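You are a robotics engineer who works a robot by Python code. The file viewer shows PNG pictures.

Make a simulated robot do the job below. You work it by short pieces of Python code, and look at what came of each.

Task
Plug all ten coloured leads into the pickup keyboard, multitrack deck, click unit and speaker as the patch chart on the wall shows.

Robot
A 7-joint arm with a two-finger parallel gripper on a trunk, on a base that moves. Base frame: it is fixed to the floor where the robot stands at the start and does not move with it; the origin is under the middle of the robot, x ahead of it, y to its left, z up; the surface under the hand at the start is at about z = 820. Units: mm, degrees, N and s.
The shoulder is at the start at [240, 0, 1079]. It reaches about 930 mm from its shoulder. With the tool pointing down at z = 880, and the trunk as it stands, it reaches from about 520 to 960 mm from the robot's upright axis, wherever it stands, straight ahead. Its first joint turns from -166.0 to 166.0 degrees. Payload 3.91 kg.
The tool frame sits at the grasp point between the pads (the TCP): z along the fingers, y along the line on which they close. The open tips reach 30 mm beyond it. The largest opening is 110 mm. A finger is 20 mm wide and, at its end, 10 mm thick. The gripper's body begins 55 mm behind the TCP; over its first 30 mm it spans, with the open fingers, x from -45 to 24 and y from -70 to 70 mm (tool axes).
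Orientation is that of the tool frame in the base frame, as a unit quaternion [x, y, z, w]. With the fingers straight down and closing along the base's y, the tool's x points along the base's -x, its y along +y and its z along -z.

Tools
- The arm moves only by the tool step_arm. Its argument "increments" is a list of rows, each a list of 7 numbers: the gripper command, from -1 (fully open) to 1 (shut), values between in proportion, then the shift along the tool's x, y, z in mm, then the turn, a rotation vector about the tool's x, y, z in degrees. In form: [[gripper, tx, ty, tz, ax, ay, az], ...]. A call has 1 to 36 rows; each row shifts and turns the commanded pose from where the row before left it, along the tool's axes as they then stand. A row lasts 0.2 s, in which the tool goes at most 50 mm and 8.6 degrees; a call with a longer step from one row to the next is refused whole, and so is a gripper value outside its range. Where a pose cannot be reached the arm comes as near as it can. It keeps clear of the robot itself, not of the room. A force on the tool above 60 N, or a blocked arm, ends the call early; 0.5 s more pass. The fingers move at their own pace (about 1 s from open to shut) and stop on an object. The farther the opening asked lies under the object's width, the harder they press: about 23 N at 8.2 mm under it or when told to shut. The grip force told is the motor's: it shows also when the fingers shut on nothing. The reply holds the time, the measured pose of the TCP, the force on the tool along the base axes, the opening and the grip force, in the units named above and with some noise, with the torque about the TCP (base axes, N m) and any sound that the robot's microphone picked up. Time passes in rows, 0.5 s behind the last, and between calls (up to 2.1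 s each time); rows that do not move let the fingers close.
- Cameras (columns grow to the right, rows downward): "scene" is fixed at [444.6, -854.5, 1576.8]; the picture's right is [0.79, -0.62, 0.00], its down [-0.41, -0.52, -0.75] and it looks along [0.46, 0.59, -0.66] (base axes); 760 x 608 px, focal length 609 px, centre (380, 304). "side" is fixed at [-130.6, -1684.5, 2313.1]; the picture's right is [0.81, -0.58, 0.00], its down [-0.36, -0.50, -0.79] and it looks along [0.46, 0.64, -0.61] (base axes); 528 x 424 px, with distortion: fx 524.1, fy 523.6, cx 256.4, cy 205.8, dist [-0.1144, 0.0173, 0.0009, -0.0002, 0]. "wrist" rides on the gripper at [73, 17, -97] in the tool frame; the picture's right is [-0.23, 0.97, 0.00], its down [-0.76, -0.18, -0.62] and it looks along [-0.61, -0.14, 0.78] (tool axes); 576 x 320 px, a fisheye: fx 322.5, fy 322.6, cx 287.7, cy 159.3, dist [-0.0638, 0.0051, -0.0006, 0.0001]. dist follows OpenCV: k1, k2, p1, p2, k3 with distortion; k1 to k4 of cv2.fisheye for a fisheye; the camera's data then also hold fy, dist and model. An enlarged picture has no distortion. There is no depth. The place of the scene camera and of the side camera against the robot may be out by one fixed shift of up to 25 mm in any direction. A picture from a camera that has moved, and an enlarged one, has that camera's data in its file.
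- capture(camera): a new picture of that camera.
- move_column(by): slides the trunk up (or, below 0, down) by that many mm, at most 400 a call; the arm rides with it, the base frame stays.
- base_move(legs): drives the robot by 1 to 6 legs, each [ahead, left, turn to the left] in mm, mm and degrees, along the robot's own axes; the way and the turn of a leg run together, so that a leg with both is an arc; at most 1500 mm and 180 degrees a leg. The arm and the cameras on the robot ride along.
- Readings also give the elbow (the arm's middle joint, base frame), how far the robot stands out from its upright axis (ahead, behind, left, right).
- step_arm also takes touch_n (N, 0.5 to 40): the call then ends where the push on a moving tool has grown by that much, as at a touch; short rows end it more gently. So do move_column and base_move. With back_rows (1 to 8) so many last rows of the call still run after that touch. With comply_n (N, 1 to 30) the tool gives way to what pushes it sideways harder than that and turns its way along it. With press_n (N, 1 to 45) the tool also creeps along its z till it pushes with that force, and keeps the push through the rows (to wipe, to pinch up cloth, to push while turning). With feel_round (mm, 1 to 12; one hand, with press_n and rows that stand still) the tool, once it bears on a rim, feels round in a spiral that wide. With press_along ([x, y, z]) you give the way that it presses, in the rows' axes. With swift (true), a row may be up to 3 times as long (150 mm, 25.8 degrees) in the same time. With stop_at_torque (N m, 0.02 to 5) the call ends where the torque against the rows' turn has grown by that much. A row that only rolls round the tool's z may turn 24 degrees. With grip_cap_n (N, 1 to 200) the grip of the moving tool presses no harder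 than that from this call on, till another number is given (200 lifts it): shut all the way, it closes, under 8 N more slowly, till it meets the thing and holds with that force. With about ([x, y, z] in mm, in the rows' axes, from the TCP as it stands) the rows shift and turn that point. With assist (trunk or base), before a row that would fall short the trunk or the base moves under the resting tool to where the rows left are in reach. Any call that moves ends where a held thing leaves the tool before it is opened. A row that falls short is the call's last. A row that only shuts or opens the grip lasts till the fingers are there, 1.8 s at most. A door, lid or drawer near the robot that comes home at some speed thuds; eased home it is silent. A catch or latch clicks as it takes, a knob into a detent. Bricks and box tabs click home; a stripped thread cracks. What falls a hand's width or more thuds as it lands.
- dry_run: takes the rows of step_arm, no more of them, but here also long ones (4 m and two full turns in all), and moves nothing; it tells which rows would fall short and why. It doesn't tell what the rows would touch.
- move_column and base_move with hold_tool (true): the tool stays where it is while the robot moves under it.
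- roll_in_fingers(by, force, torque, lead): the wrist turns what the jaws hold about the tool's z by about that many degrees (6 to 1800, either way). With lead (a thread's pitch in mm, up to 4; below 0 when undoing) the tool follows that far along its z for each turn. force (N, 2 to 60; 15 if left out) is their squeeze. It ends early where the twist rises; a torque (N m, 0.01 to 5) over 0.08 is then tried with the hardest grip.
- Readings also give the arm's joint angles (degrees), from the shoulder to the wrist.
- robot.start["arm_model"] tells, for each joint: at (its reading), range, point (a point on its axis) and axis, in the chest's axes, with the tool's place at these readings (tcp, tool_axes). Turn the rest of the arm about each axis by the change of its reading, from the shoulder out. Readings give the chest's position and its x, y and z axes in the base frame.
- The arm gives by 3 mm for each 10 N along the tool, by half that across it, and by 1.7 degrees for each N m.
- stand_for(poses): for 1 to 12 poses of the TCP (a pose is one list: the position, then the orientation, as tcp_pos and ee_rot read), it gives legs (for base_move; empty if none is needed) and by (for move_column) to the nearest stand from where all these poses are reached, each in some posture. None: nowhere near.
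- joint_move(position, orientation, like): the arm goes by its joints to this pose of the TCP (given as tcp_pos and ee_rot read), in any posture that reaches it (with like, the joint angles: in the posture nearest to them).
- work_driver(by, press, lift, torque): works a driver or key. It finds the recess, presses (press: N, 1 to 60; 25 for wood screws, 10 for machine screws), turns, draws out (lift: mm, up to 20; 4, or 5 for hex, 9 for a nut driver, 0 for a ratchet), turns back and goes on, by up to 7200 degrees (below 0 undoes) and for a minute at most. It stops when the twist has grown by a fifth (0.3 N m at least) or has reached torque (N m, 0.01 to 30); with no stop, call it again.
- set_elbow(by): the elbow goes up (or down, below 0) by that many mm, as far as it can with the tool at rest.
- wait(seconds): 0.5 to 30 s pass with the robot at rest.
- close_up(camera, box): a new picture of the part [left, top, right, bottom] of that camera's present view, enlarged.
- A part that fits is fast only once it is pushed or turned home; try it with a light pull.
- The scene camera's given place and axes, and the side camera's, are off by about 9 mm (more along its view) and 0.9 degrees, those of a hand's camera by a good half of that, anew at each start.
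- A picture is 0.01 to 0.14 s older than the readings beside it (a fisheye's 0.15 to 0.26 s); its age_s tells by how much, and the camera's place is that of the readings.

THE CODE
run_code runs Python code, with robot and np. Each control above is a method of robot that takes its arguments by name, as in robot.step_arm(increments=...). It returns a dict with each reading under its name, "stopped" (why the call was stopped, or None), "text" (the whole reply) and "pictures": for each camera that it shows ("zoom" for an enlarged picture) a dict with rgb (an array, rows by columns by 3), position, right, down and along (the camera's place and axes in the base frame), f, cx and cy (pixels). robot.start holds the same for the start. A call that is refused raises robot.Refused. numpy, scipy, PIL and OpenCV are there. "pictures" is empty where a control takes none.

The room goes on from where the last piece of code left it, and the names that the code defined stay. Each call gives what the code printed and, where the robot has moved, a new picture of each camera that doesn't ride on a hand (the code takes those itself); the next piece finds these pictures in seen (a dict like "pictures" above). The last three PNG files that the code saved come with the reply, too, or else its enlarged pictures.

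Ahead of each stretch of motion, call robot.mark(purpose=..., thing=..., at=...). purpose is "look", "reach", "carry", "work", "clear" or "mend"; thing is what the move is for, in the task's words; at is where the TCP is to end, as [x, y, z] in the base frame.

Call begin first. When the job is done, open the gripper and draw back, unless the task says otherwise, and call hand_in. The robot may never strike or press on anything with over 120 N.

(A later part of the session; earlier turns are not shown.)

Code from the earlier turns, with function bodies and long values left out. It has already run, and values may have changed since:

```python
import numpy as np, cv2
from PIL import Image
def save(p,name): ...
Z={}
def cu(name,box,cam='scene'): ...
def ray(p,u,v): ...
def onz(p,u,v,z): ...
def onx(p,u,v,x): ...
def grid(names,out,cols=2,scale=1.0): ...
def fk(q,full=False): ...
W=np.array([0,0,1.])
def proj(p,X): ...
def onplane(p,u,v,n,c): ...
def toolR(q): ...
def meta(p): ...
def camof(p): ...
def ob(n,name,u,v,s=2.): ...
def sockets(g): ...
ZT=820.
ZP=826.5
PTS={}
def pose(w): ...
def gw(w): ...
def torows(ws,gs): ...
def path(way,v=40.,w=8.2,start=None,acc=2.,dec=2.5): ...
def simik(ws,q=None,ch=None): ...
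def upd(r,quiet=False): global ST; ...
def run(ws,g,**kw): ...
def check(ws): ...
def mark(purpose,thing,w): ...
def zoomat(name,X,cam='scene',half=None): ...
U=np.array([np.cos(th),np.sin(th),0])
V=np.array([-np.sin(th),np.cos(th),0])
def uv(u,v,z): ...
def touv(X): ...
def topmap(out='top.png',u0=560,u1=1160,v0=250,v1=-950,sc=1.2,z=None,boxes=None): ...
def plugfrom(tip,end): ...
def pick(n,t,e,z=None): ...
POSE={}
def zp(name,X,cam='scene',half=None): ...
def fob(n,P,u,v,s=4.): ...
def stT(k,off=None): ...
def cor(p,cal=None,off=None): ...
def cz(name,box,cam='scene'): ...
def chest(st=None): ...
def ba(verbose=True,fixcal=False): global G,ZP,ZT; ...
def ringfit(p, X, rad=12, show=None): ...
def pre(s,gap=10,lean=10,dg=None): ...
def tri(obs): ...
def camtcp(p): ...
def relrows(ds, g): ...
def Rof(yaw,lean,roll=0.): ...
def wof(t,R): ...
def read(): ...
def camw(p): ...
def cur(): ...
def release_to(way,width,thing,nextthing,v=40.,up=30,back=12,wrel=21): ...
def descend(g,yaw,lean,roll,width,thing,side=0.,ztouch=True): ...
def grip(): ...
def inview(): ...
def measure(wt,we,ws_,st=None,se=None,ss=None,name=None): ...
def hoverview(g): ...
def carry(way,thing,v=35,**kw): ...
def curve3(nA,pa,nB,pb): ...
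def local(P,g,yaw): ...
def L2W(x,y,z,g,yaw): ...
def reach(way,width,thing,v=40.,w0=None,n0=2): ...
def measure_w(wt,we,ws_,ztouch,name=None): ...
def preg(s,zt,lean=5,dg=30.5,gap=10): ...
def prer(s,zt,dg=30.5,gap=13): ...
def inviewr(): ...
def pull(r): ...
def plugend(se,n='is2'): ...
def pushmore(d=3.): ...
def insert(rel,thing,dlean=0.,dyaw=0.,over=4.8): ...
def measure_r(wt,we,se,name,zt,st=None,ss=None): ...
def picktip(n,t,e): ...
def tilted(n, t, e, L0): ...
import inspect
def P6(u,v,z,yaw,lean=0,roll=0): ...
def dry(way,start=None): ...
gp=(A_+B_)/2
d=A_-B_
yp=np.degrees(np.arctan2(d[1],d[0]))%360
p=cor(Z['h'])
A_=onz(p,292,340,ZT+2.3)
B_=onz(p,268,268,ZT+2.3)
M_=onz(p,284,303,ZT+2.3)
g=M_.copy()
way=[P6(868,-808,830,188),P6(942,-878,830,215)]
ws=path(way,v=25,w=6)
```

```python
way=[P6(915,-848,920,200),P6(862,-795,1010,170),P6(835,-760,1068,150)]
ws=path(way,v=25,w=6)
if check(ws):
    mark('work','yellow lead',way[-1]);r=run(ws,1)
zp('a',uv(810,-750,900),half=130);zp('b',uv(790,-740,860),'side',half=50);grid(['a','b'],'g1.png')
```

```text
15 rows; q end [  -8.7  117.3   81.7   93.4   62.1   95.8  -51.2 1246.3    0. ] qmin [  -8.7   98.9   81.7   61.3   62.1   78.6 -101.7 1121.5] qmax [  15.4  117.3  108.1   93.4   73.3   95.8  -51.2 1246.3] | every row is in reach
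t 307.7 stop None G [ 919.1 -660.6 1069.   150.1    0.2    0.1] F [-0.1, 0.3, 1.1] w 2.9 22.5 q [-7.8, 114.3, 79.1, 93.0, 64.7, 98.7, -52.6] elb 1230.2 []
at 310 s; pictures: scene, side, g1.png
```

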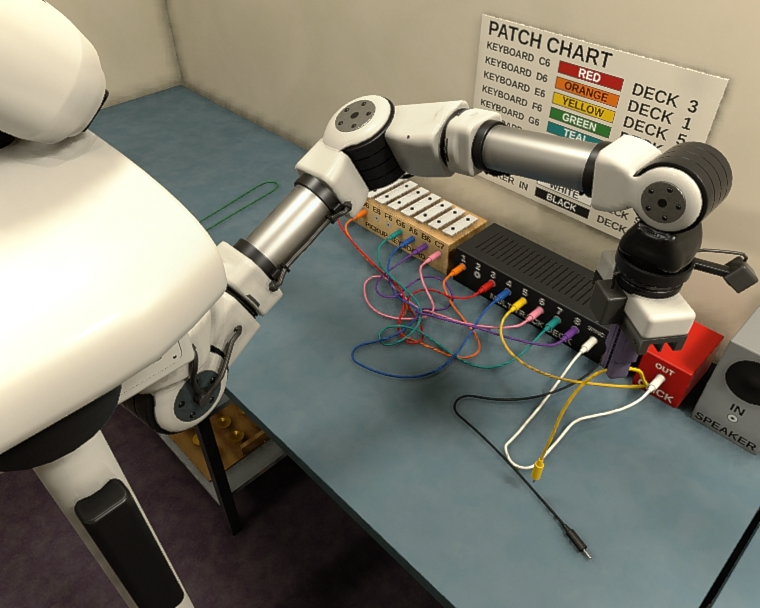

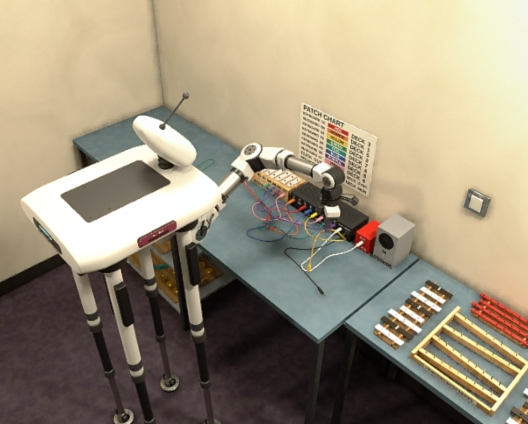

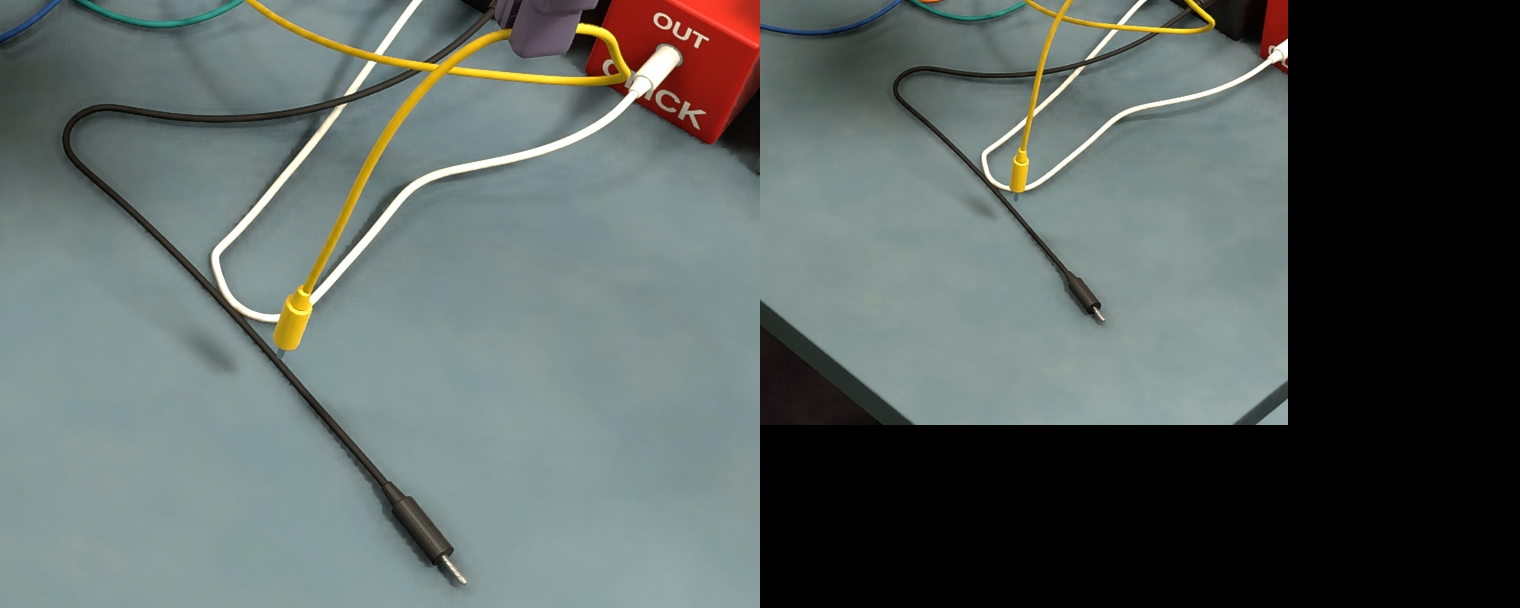

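```python
topmap('top.png',u0=600,u1=1120,v0=-100,v1=-900,sc=1.7)
zp('w',uv(780,-700,860),'wrist',half=120)
Image.fromarray(np.asarray(Z['w']['rgb']).astype(np.uint8)).save('g1.png')
o,d=ray(cor(Z['a']),281,355)
for z in (830,850,870,890): print(touv(onz(cor(Z['a']),281,355,z)))
print(touv(tri([('a',281,355),('b',1016-760,199)])[0]))
print('Ka');pick('a',(465,583),(388,484))
print('lay left');dry([P6(790,-600,1050,120),P6(770,-400,1030,100),P6(770,-440,900,100),P6(770,-500,828,100)])
print('green');dry([P6(850,-500,930,150),P6(800,-100,930,180),P6(715,135,860,196),P6(715,135,825,196,5),P6(850,-100,920,120,5),P6(1040,-401,863,6.65,5)])
print('green rev');dry([P6(850,-500,930,100),P6(800,-100,930,50),P6(715,135,860,16),P6(715,135,825,16,-5),P6(850,-100,920,90,-5),P6(1040,-166,863,186.65,-5)])
```

```text
[ 802.5 -715.7  830. ]
[ 789.7 -720.9  850. ]
[ 776.9 -726.2  870. ]
[ 764.1 -731.4  890. ]
[ 791.7 -724.5  859.1]
Ka
a (array([ 866.2, -712.8,  825.1]), np.float64(-101.55591681554122), np.float64(0.0), np.float64(51.34497053854464)) uv [ 777.8 -808.3  825.1]
lay left
   [ 836. -763. 1069.] [150.   0.   0.] [  -8.  114.   79.   93.   65.   99.  -53. 1231.    0.]
   [ 790. -600. 1050.] [120.   0.   0.] [ -35.  105.   65.  121.   63.  103.  -26. 1187.    0.]
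   [ 770. -400. 1030.] [100.   0.   0.] [ -64.   88.   54.  133.   65.  117.   13. 1083.    0.]
   [ 770. -440.  900.] [100.   0.   0.] [ -64.   77.   74.  142.   86.  110.   10. 1006.    0.]
   [ 770. -500.  828.] [100.   0.   0.] [-55.  73.  87. 141.  99. 105.   3. 972.   0.]
every row is in reach
green
   [ 836. -763. 1069.] [150.   0.   0.] [  -8.  114.   79.   93.   65.   99.  -53. 1231.    0.]
   [ 850. -500.  930.] [150.   0.   0.] [ -52.  100.   81.  125.   77.   91.  -37. 1144.    0.]
   [ 800. -100.  930.] [180.   0.   0.] [-100.   94.   80.  111.   83.   98.   -5. 1109.    0.]
   [715. 135. 860.] [196.   0.   0.] [-105.   89.   87.   77.   92.   93.   19. 1074.    0.]
   [715. 135. 825.] [196.   5.   0.] [-102.   88.   91.   74.   94.   94.   19. 1063.    0.]
   [ 850. -100.  920.] [120.   5.   0.] [ -91.   95.   83.  105.   87.   98.   53. 1113.    0.]
   [ 945. -250.  892.] [63.  5.  0.] [ -71.   93.   85.  106.   91.   94.   89. 1097.    0.]
   [1040. -401.  863.] [7. 5. 0.] [ -48.   90.   88.   93.   93.   88.  136. 1080.    0.]
every row is in reach
green rev
   [ 836. -763. 1069.] [150.   0.   0.] [  -8.  114.   79.   93.   65.   99.  -53. 1231.    0.]
   [ 850. -500.  930.] [100.   0.   0.] [ -51.   93.   78.  125.   80.   98.   11. 1106.    0.]
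   [ 800. -100.  930.] [50.  0.  0.] [ -97.   84.   73.  111.   89.  108.  124. 1051.    0.]
   [715. 135. 860.] [16.  0.  0.] [-104.   83.   79.   77.   99.   99.  199. 1040.    0.]
   [715. 135. 825.] [16. -5.  0.] [-101.   82.   83.   74.  102.  100.  199. 1031.    0.]
   [ 850. -100.  920.] [90. -5.  0.] [ -89.   81.   71.  100.   91.  109.   86. 1032.    0.]
   [ 945. -133.  892.] [138.  -5.   0.] [ -77.   80.   73.   92.   97.  103.   36. 1023.    0.]
   [1040. -166.  863.] [187.  -5.   0.] [ -62.   79.   74.   78.  105.   98.  -12. 1019.    0.]
would fall short: row 3, 4, 5 (row 3: joint 7 at its end (1 is at the shoulder); short by 90.0 mm and 12.0 degrees; another posture of the arm reaches the last pose; with assist the robot looks for a place from which the rows are in reach)
at 310 s; pictures: scene, side, top.png, g1.png
```

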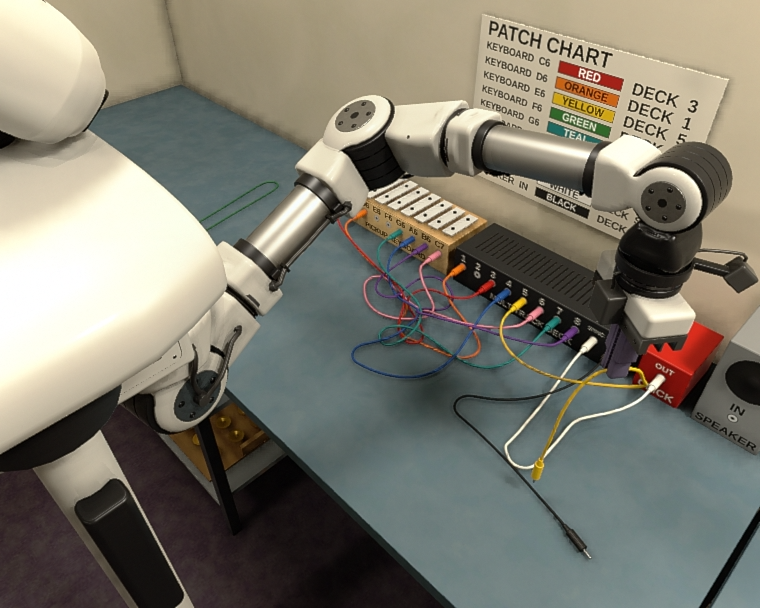

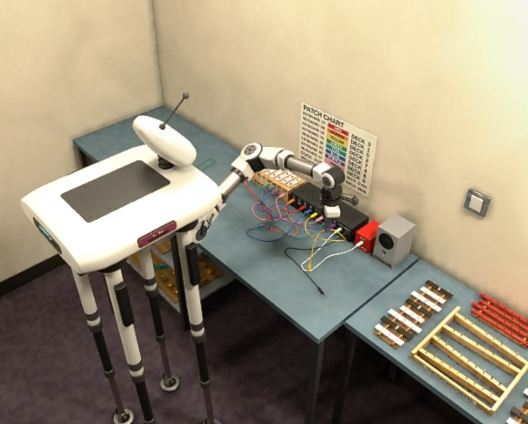

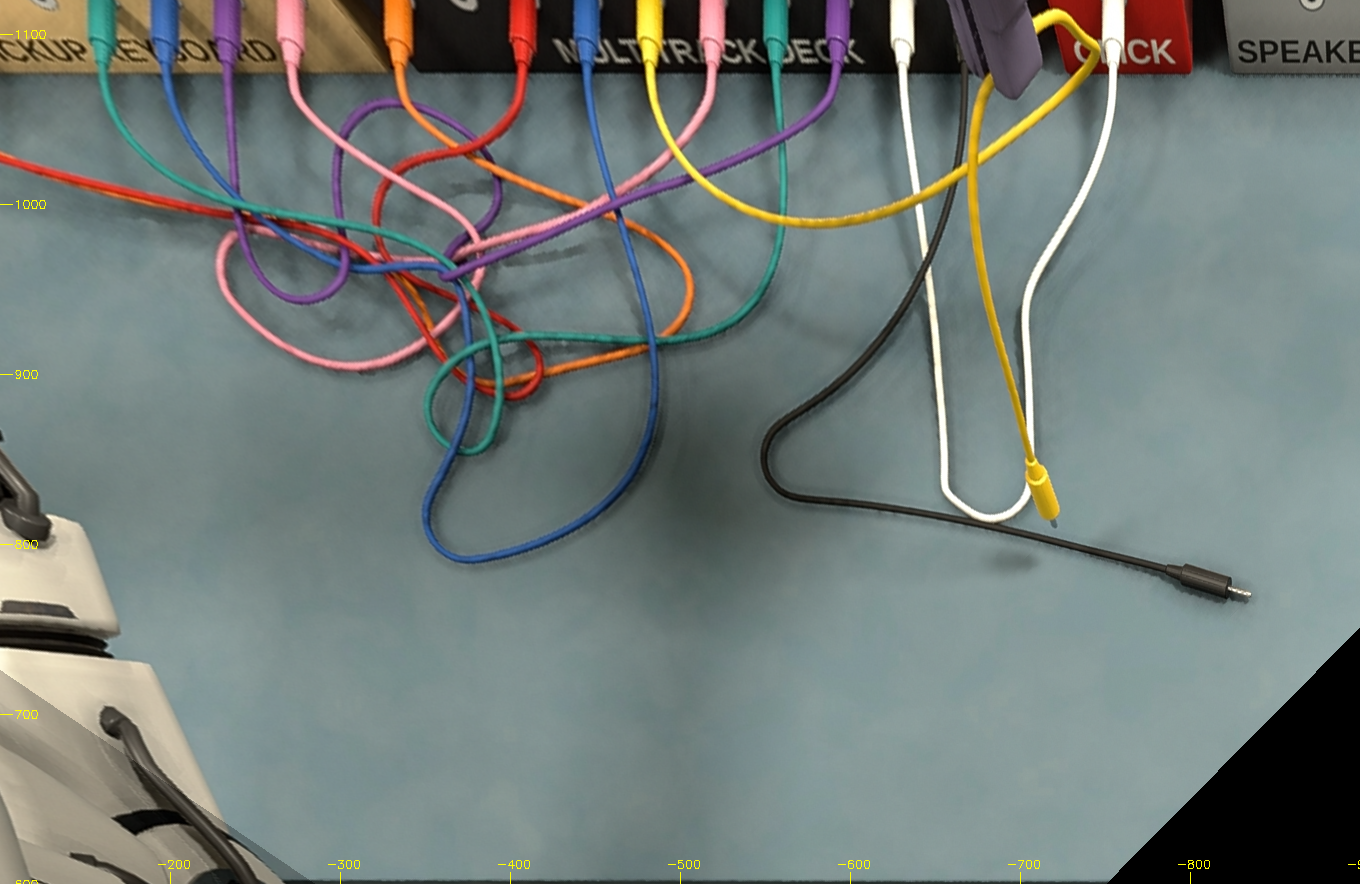

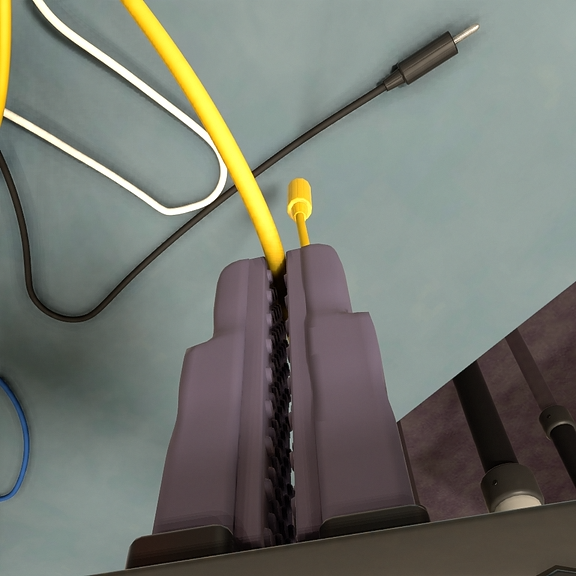

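```python
way=[P6(818,-530,1075,116),P6(804,-290,1066,90),P6(803,-268,1032,88),P6(795,-312,982,88),P6(782,-382,908,88),P6(770,-440,845,88),P6(768,-448,829,88)]
ws=path(way,v=28,w=6)
if check(ws):
    mark('carry','yellow lead',way[-1]);r=run(ws,1)
topmap('top.png',u0=600,u1=1120,v0=-100,v1=-900,sc=1.7)
```

```text
31 rows; q end [-65.1  61.6  83.5 142.8 103.4 116.1  26.1 909.1   0. ] qmin [-74.   61.6  48.1  93.   63.   98.7 -52.6 909.1] qmax [  -7.8  114.3   83.5  142.8  103.4  129.6   49.8 1231.1] | every row is in reach
t 316.2 stop None G [ 812.6 -355.2  829.6   88.2    0.2   -0.1] F [0.4, 0.1, -0.3] w 2.9 22.4 q [-64.9, 100.7, 97.4, 143.0, 89.5, 77.2, 21.4] elb 1141.3 []
at 316 s; pictures: scene, side, top.png
```

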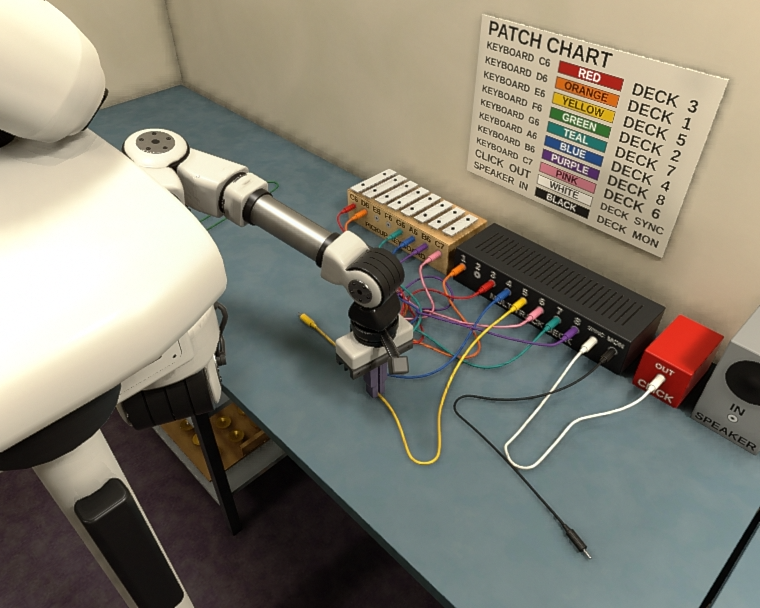

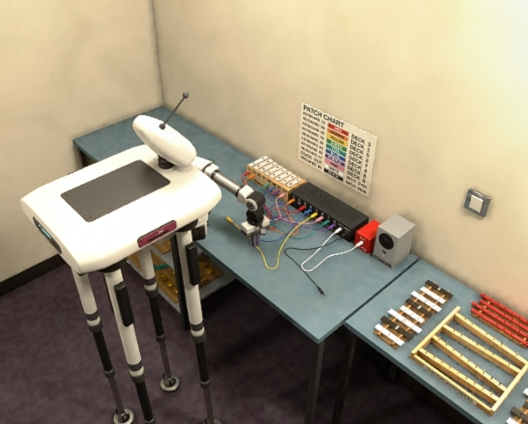

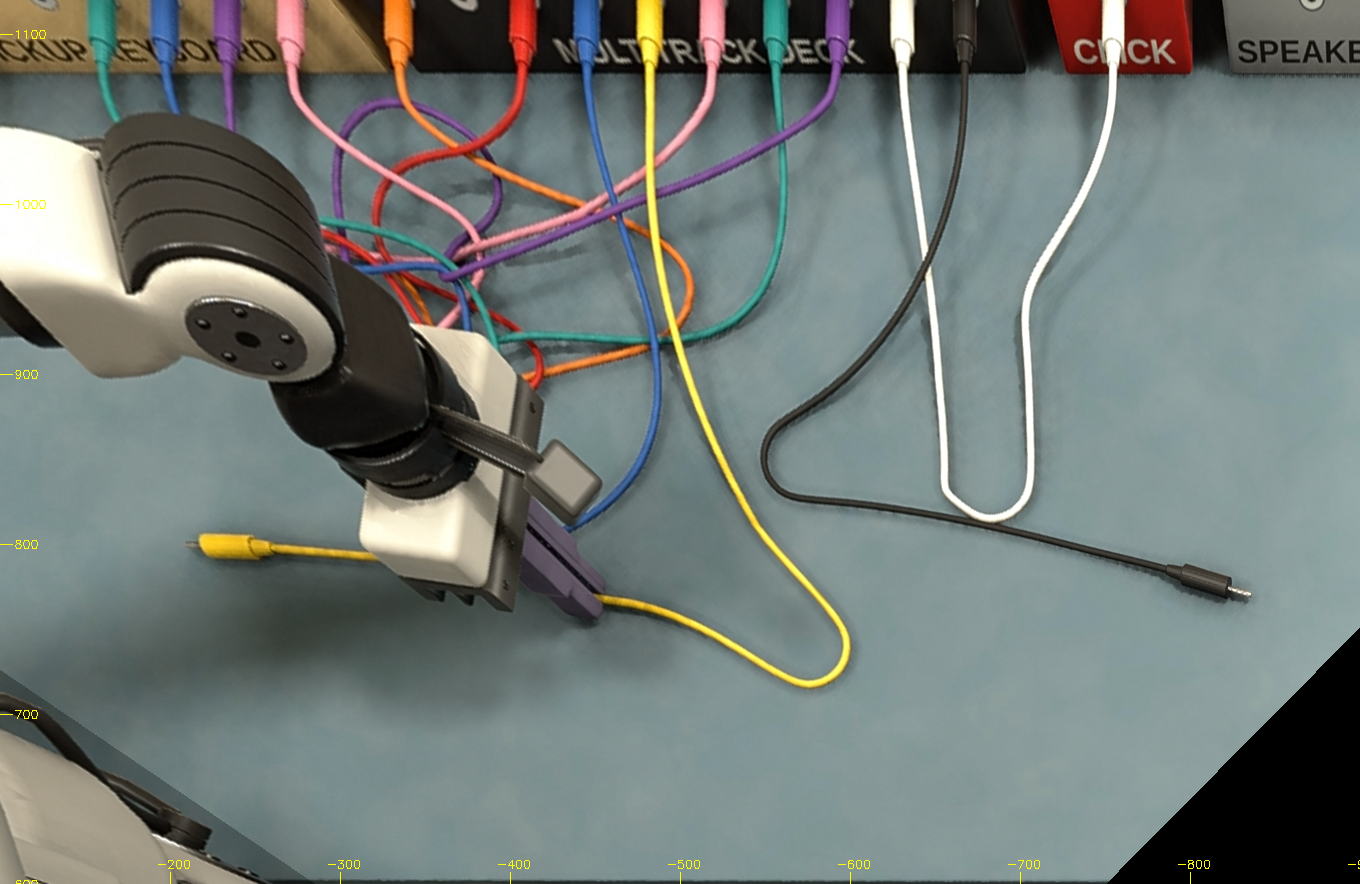

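```python
zp('k',uv(778,-808,825),half=30);zp('y',uv(800,-235,825),half=30);grid(['k','y'],'g2.png')
gK,yK,_,_=pick('a',(465,583),(388,484))
hy=-94
way=[P6(810,-600,905,15,10),P6(800,-760,890,-62,24),list(gK+[0,0,34])+[hy,30,0]]
dry(way+[list(gK+[0,0,2])+[hy,30,0],P6(900,-850,885,-45,30),P6(1030,-874,866,6.65,30),P6(1063,-874,866,6.65,30)])
```

```text
a (array([ 866.2, -712.8,  825.1]), np.float64(-101.55591681554122), np.float64(0.0), np.float64(51.34497053854464)) uv [ 777.8 -808.3  825.1]
   [ 766. -447.  830.] [88.  0. -0.] [ -65.  101.   97.  143.   90.   77.   21. 1141.    0.]
   [ 810. -600.  905.] [15. 10.  0.] [ -36.  106.   87.  132.   86.   84.   74. 1177.    0.]
   [ 800. -760.  890.] [-62.  24.   0.] [ -23.   98.   90.  127.   99.   66.  141. 1127.    0.]
   [ 778. -808.  859.] [-94.  30.   0.] [ -19.   90.   93.  119.   91.   58.  181. 1074.    0.]
   [ 778. -808.  827.] [-94.  30.   0.] [ -19.   87.   96.  118.   95.   56.  181. 1058.    0.]
   [ 900. -850.  885.] [-45.  30.   0.] [  -9.   94.   92.  106.  109.   66.  130. 1105.    0.]
   [1030. -874.  866.] [ 7. 30.  0.] [  12.   93.   96.   69.  115.   81.   96. 1094.    0.]
   [1063. -874.  866.] [ 7. 30.  0.] [  14.   92.   96.   61.  114.   78.  102. 1090.    0.]
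would fall short: row 3, 4 (row 3: joint 7 at its end (1 is at the shoulder); short by 8.0 mm and 6.0 degrees; another posture of the arm reaches the last pose; with assist the robot looks for a place from which the rows are in reach)
at 316 s; pictures: scene, side, g2.png
```

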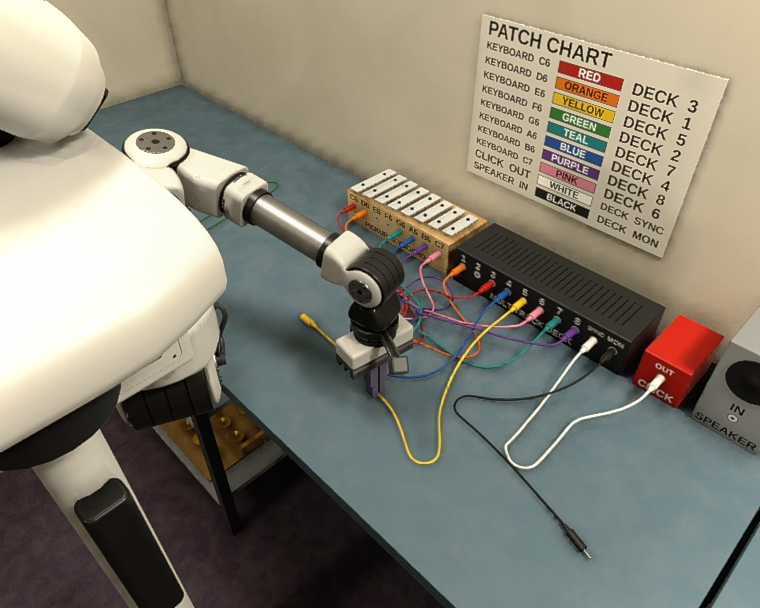

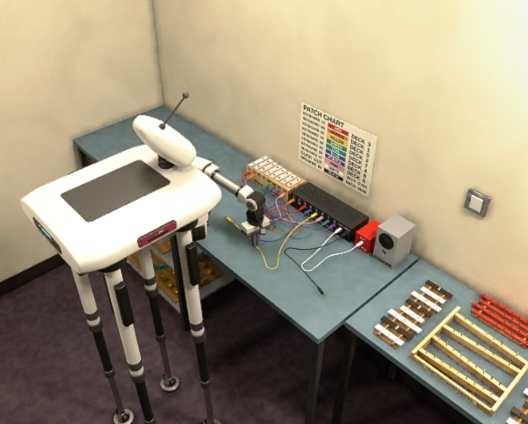

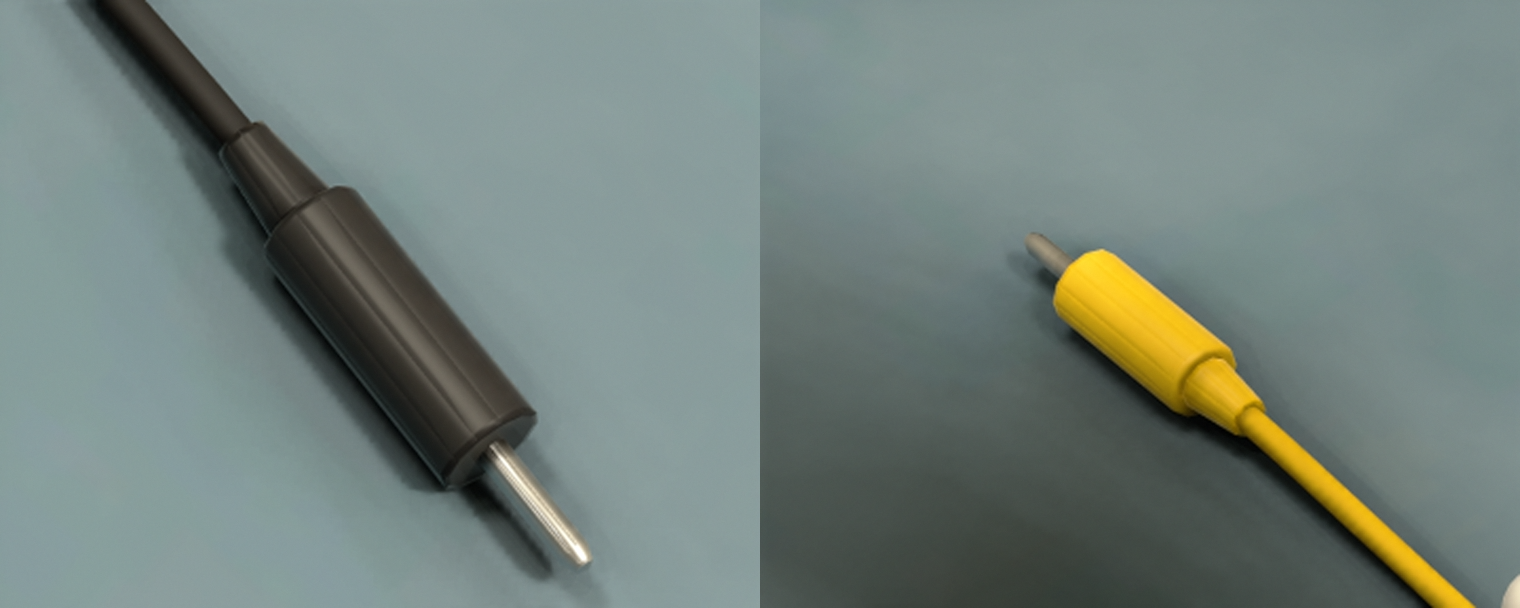

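```python
gK,yK,_,_=pick('k',(585,562),(242,140))
hy=-82
way=[P6(810,-600,905,20,10),P6(800,-760,890,-54,24),list(gK+[0,0,34])+[hy,30,0]]
c=cur();a=c.copy();a[2]+=36
ws=path([a]+way+[list(gK)+[hy,30,0]])
if check(ws):
    r=release_to(way,30,'yellow lead','black lead plug for SPEAKER IN',up=36,back=0,wrel=16)
    hoverview(gK)
```

```text
k (array([ 865.6, -712.7,  825.1]), np.float64(-100.02403699447582), np.float64(0.0), np.float64(51.18318113445599)) uv [ 777.2 -808.1  825.1]
26 rows; q end [ -18.6   89.6   98.4  122.2  104.    54.3  161.6 1071.1    0. ] qmin [ -66.4   89.6   86.6  122.2   79.3   54.3   21.4 1071.1] qmax [ -18.6  105.8   98.4  143.2  104.    85.3  162.1 1178.4] | every row is in reach
25 rows; q end [ -18.9   92.2   94.4  122.8   99.4   56.3  162.1 1090.     0. ] qmin [ -66.4   92.2   86.6  122.8   79.3   56.3   21.4 1090. ] qmax [ -18.9  105.8   97.4  143.2  101.4   85.3  162.1 1178.4] | every row is in reach
t 322.5 stop None G [ 865.9 -712.4  859.1  -82.1   30.2    0.2] F [-0.4, -0.7, 0.9] w 29.9 0.1 q [-19.0, 92.9, 94.6, 122.9, 99.2, 55.6, 162.1] elb 1094.6 []
at 322 s; pictures: scene, side, g1.png
```

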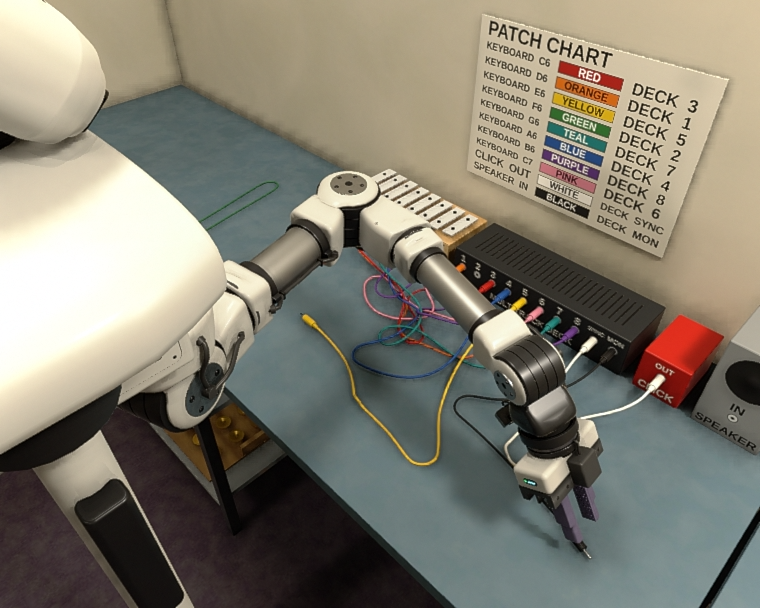

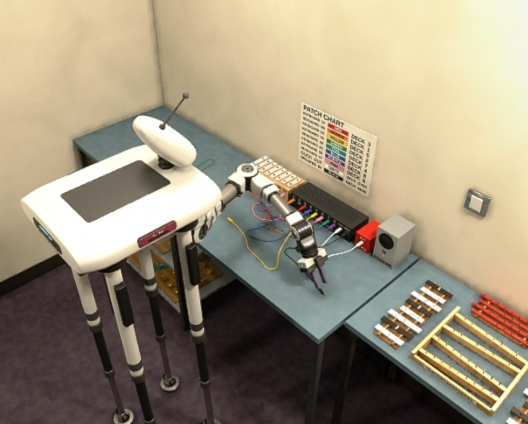

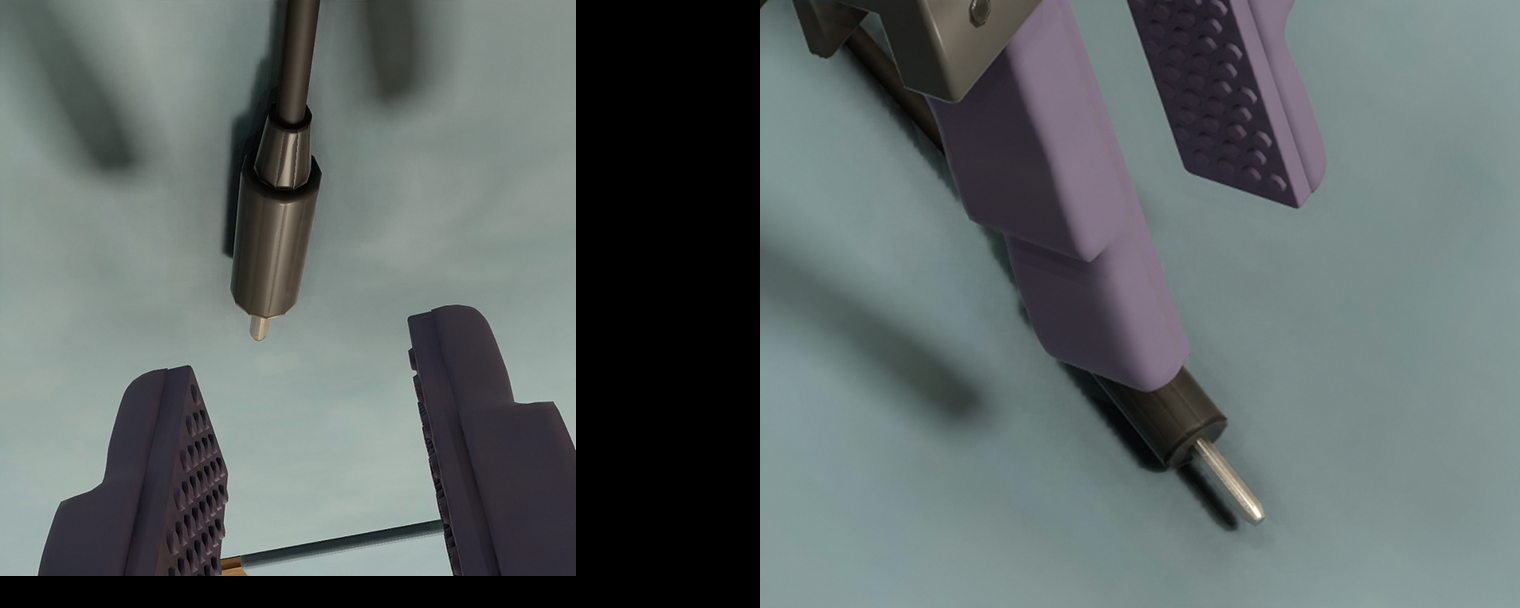

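```python
g,yw,_,_=pick('h',(258,338),(291,120))
g=.5*(g+gK) if np.linalg.norm(g-gK)>3 else g
g=g+np.array([np.cos(np.radians(yw)),np.sin(np.radians(yw)),0])*1.5
g[2]=826.5
r=descend(g,-87,30,0,30,'black lead plug for SPEAKER IN');zt=cur()[2]
print(grip(),zt)
zp('h',g,'wrist',half=85);zp('hs',g,half=35);grid(['h','hs'],'g1.png')
```

```text
h (array([ 863.1, -712.6,  825.1]), np.float64(-101.0255367666613), np.float64(0.0), np.float64(50.31969658386629)) uv [ 774.7 -807.7  825.1]
t 324.7 stop stopped in row 9: the force on the tool changed by as much as was asked; the commanded pose now lies on the row's line, as far along as the tool got G [ 863.3 -715.2  828.7  -87.    29.9   -0.1] F [-0.5, 0.6, 0.8] w 30.0 0.1 q [-18.3, 90.4, 97.9, 120.8, 99.1, 53.5, 169.1] elb 1073.8 []
t 325.5 stop None G [ 862.9 -715.   828.9  -87.    29.9   -0.1] F [0.8, 0.5, 0.9] w 11.1 23.1 q [-18.3, 90.4, 97.9, 120.9, 99.2, 53.5, 169.1] elb 1073.8 ['mean force: [0.31, -0.2, 0.43]']
True 828.681747988753
at 326 s; pictures: scene, side, g1.png
```

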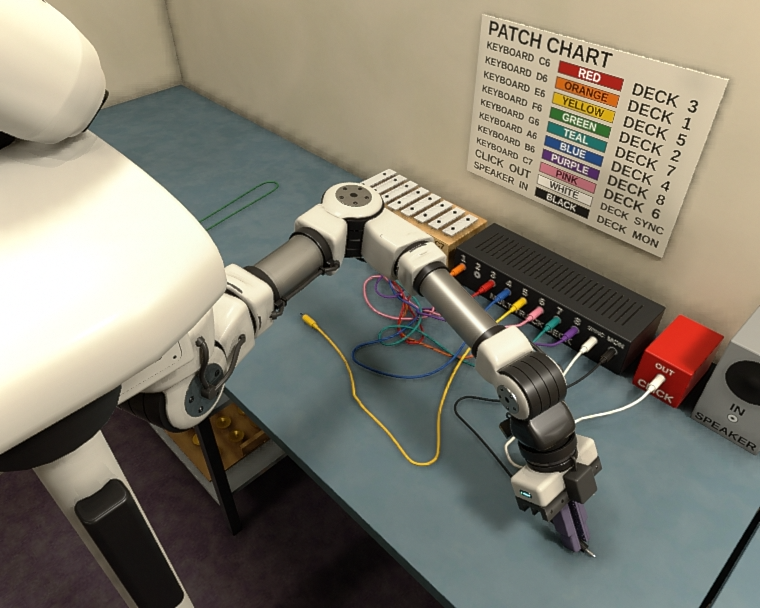

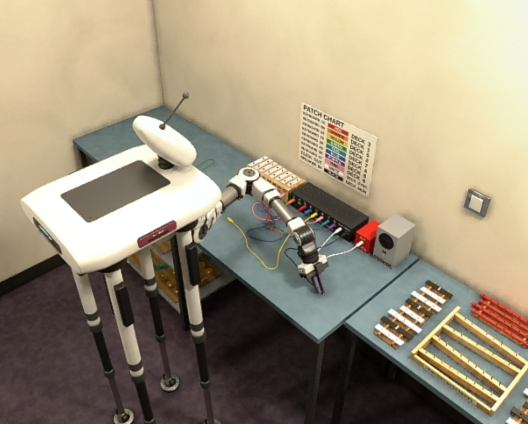

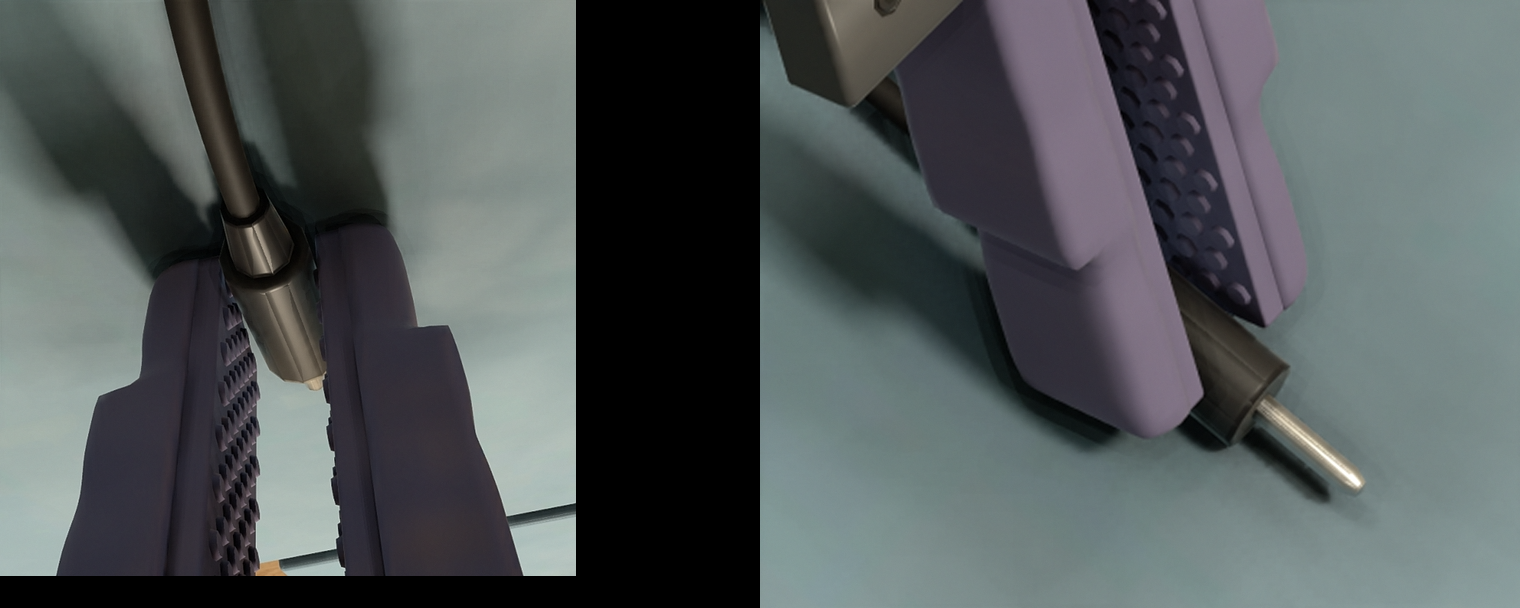

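```python
pp=preg('SPK',zt,lean=30,dg=29,gap=15);print(touv(pp[:3]),pp[3:])
c=cur()
way=[list(c[:3]+W*28+U*12)+[-80,30,0],P6(880,-850,885,-38,30),P6(985,-873,873,1,30),pp]
r=carry(way,'black lead plug to SPEAKER IN')
inview()
zp('sd',cur()[:3]+W*60,'side',half=35);grid(['sd'],'g2.png',cols=1)
```

```text
[1033.2 -873.9  867.4] [ 6.7 30.   0. ]
15 rows; q end [  12.1   94.3   98.1   68.3  113.    79.6   96.3 1100.1    0. ] qmin [ -18.5   90.3   93.5   68.3   99.2   53.5   93.6 1075.4] qmax [  12.1   97.2   98.1  121.7  113.5   80.4  169.1 1120.7] | every row is in reach
t 328.9 stop None G [1127.4 -746.7  865.6    6.8   30.     0.2] F [0.3, -0.7, -0.4] w 11.0 22.6 q [12.0, 94.6, 98.8, 68.4, 112.5, 79.4, 96.0] elb 1101.9 []
at 329 s; pictures: scene, side, g1.png, g2.png
```

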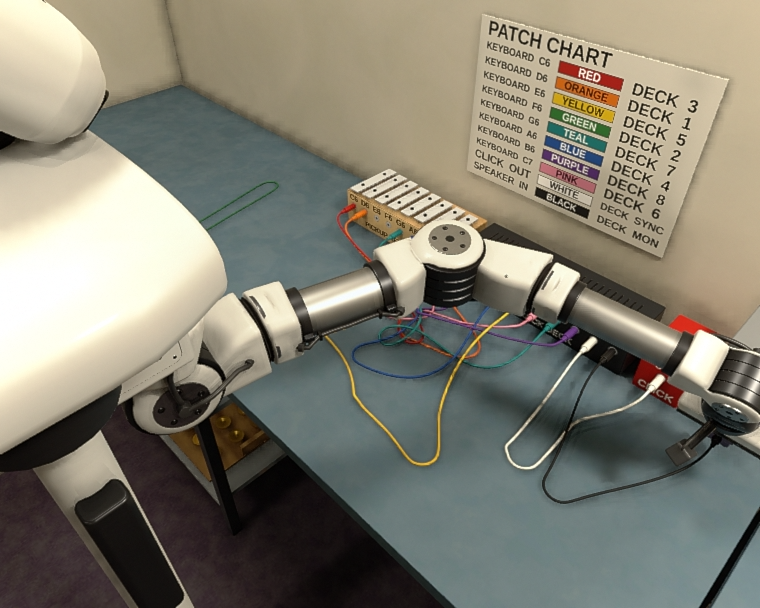

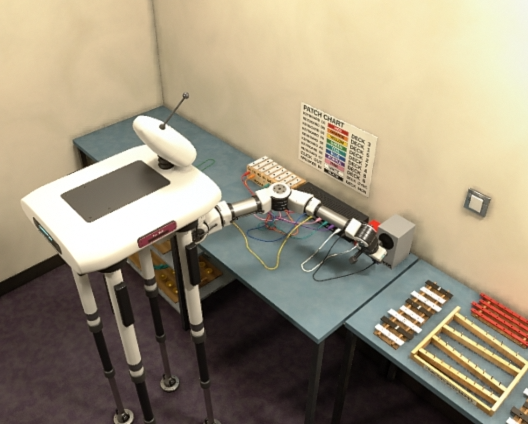

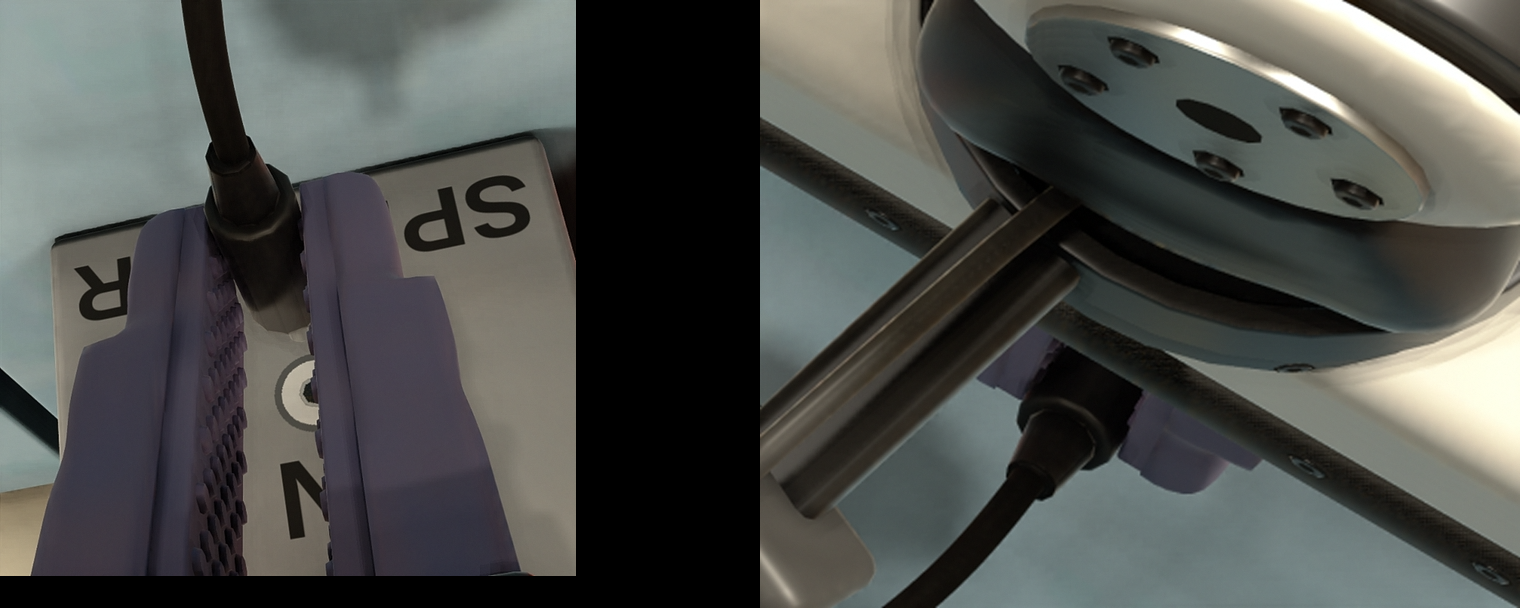

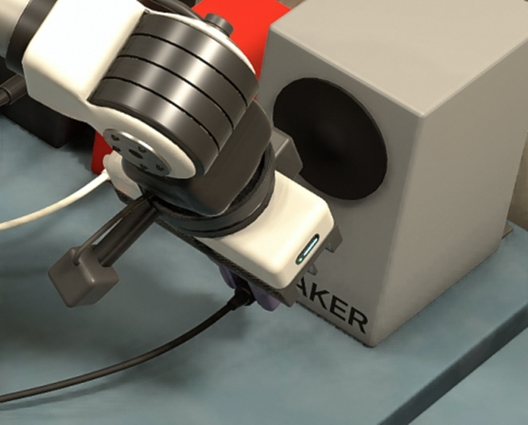

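```python
zp('i3',cur()[:3]+U*25,'wrist',half=40);grid(['i3'],'g2.png',cols=1)
def toolray(n,u,v):
    o,d=ray(cor(Z[n]),u,v);t,R=POSE[n];return R.T@(o-t),R.T@d
for lab,a_,b_ in (('tip',(316,387),(303,340)),('end',(243,208),(229,152))):
    print(lab,np.round(toolray('h',*a_)[1]*1000),np.round(toolray('i2',*b_)[1]*1000))
# plug in the hand when it lay on the table
ph=cor(Z['hs']);tip0=onz(ph,1358-760,487,ZP);print('tip0',touv(tip0))
p=cor(Z['h']);tw=onz(p,316,387,ZP);ew=onz(p,243,208,ZP);print('wrist on table',touv(tw),touv(ew),np.linalg.norm(tw-ew),plugfrom(tw,ew)[1])
t,R=POSE['h'];t2,R2=POSE['i2']
for X_ in (tip0,tw,ew): print('now if unmoved',touv(t2+R2@(R.T@(X_-t))))
end,e3=tri([('i2',229,152),('is2',270,478)]);print('end tri',touv(end),e3,'G',touv(cur()[:3]),'camw',touv(camw(Z['i2'])[:3]))
p=cor(Z['i2'])
print('panel foot',touv(onz(p,60,240,ZT)),touv(onz(p,530,132,ZT)))
print('socket on z',touv(onz(p,312,392,863.5)),'on u',touv(onplane(p,312,392,U,1077.5)),'model',touv(PTS['SSPK']))
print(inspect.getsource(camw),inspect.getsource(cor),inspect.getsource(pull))
```

```text
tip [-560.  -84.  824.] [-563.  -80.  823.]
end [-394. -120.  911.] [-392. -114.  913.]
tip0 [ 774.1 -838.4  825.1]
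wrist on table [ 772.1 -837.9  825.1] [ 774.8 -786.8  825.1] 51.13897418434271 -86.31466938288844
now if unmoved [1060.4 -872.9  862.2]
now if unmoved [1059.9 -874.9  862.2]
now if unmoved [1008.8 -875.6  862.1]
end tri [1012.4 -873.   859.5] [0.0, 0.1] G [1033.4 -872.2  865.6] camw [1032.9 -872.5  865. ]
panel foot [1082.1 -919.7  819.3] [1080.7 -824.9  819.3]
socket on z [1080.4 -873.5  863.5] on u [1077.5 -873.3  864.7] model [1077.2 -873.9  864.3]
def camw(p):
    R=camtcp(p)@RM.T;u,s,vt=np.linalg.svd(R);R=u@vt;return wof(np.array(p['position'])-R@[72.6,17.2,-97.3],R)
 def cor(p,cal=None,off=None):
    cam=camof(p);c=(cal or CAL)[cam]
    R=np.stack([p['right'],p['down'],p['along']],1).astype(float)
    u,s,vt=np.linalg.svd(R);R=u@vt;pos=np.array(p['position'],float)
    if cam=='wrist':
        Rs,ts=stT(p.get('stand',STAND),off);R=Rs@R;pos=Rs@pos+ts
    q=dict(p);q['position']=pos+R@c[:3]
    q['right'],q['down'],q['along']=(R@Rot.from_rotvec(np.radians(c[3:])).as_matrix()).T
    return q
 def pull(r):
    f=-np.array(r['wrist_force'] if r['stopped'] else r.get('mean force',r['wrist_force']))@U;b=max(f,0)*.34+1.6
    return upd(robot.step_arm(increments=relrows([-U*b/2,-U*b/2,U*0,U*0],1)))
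at 329 s; pictures: g2.png
```

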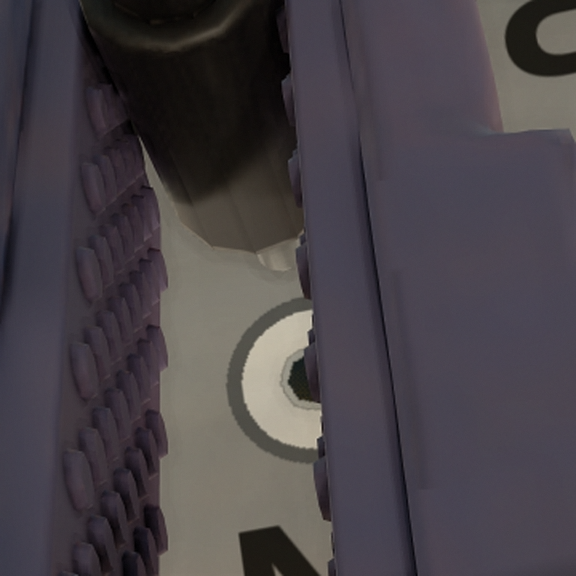

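```python
ok=insert(U*19+V*0.5+W*2.0,'black lead plug into SPEAKER IN');print(ok)
inview()
```

```text
t 331.7 stop None G [1156.  -744.8  868.2    6.7   28.8    0.3] F [-21.1, 3.6, -1.2] w 11.0 22.9 q [14.5, 93.9, 98.3, 59.2, 110.5, 77.6, 102.9] elb 1097.2 ['mean force: [-21.18, 4.03, -0.99]', 'heard: snap']
went [28.6 -1.4  2.7] needed 33.5
t 332.6 stop None G [1156.3 -744.2  867.7    6.5   29.8   -0.2] F [-2.5, -1.1, 0.4] w 11.0 23.1 q [13.6, 94.1, 98.6, 61.2, 111.5, 77.0, 101.4] elb 1096.5 ['mean force: [-2.56, -0.97, 0.67]']
after pull [28.9 -0.9  2.2]
True
at 333 s; pictures: scene, side, g1.png
```

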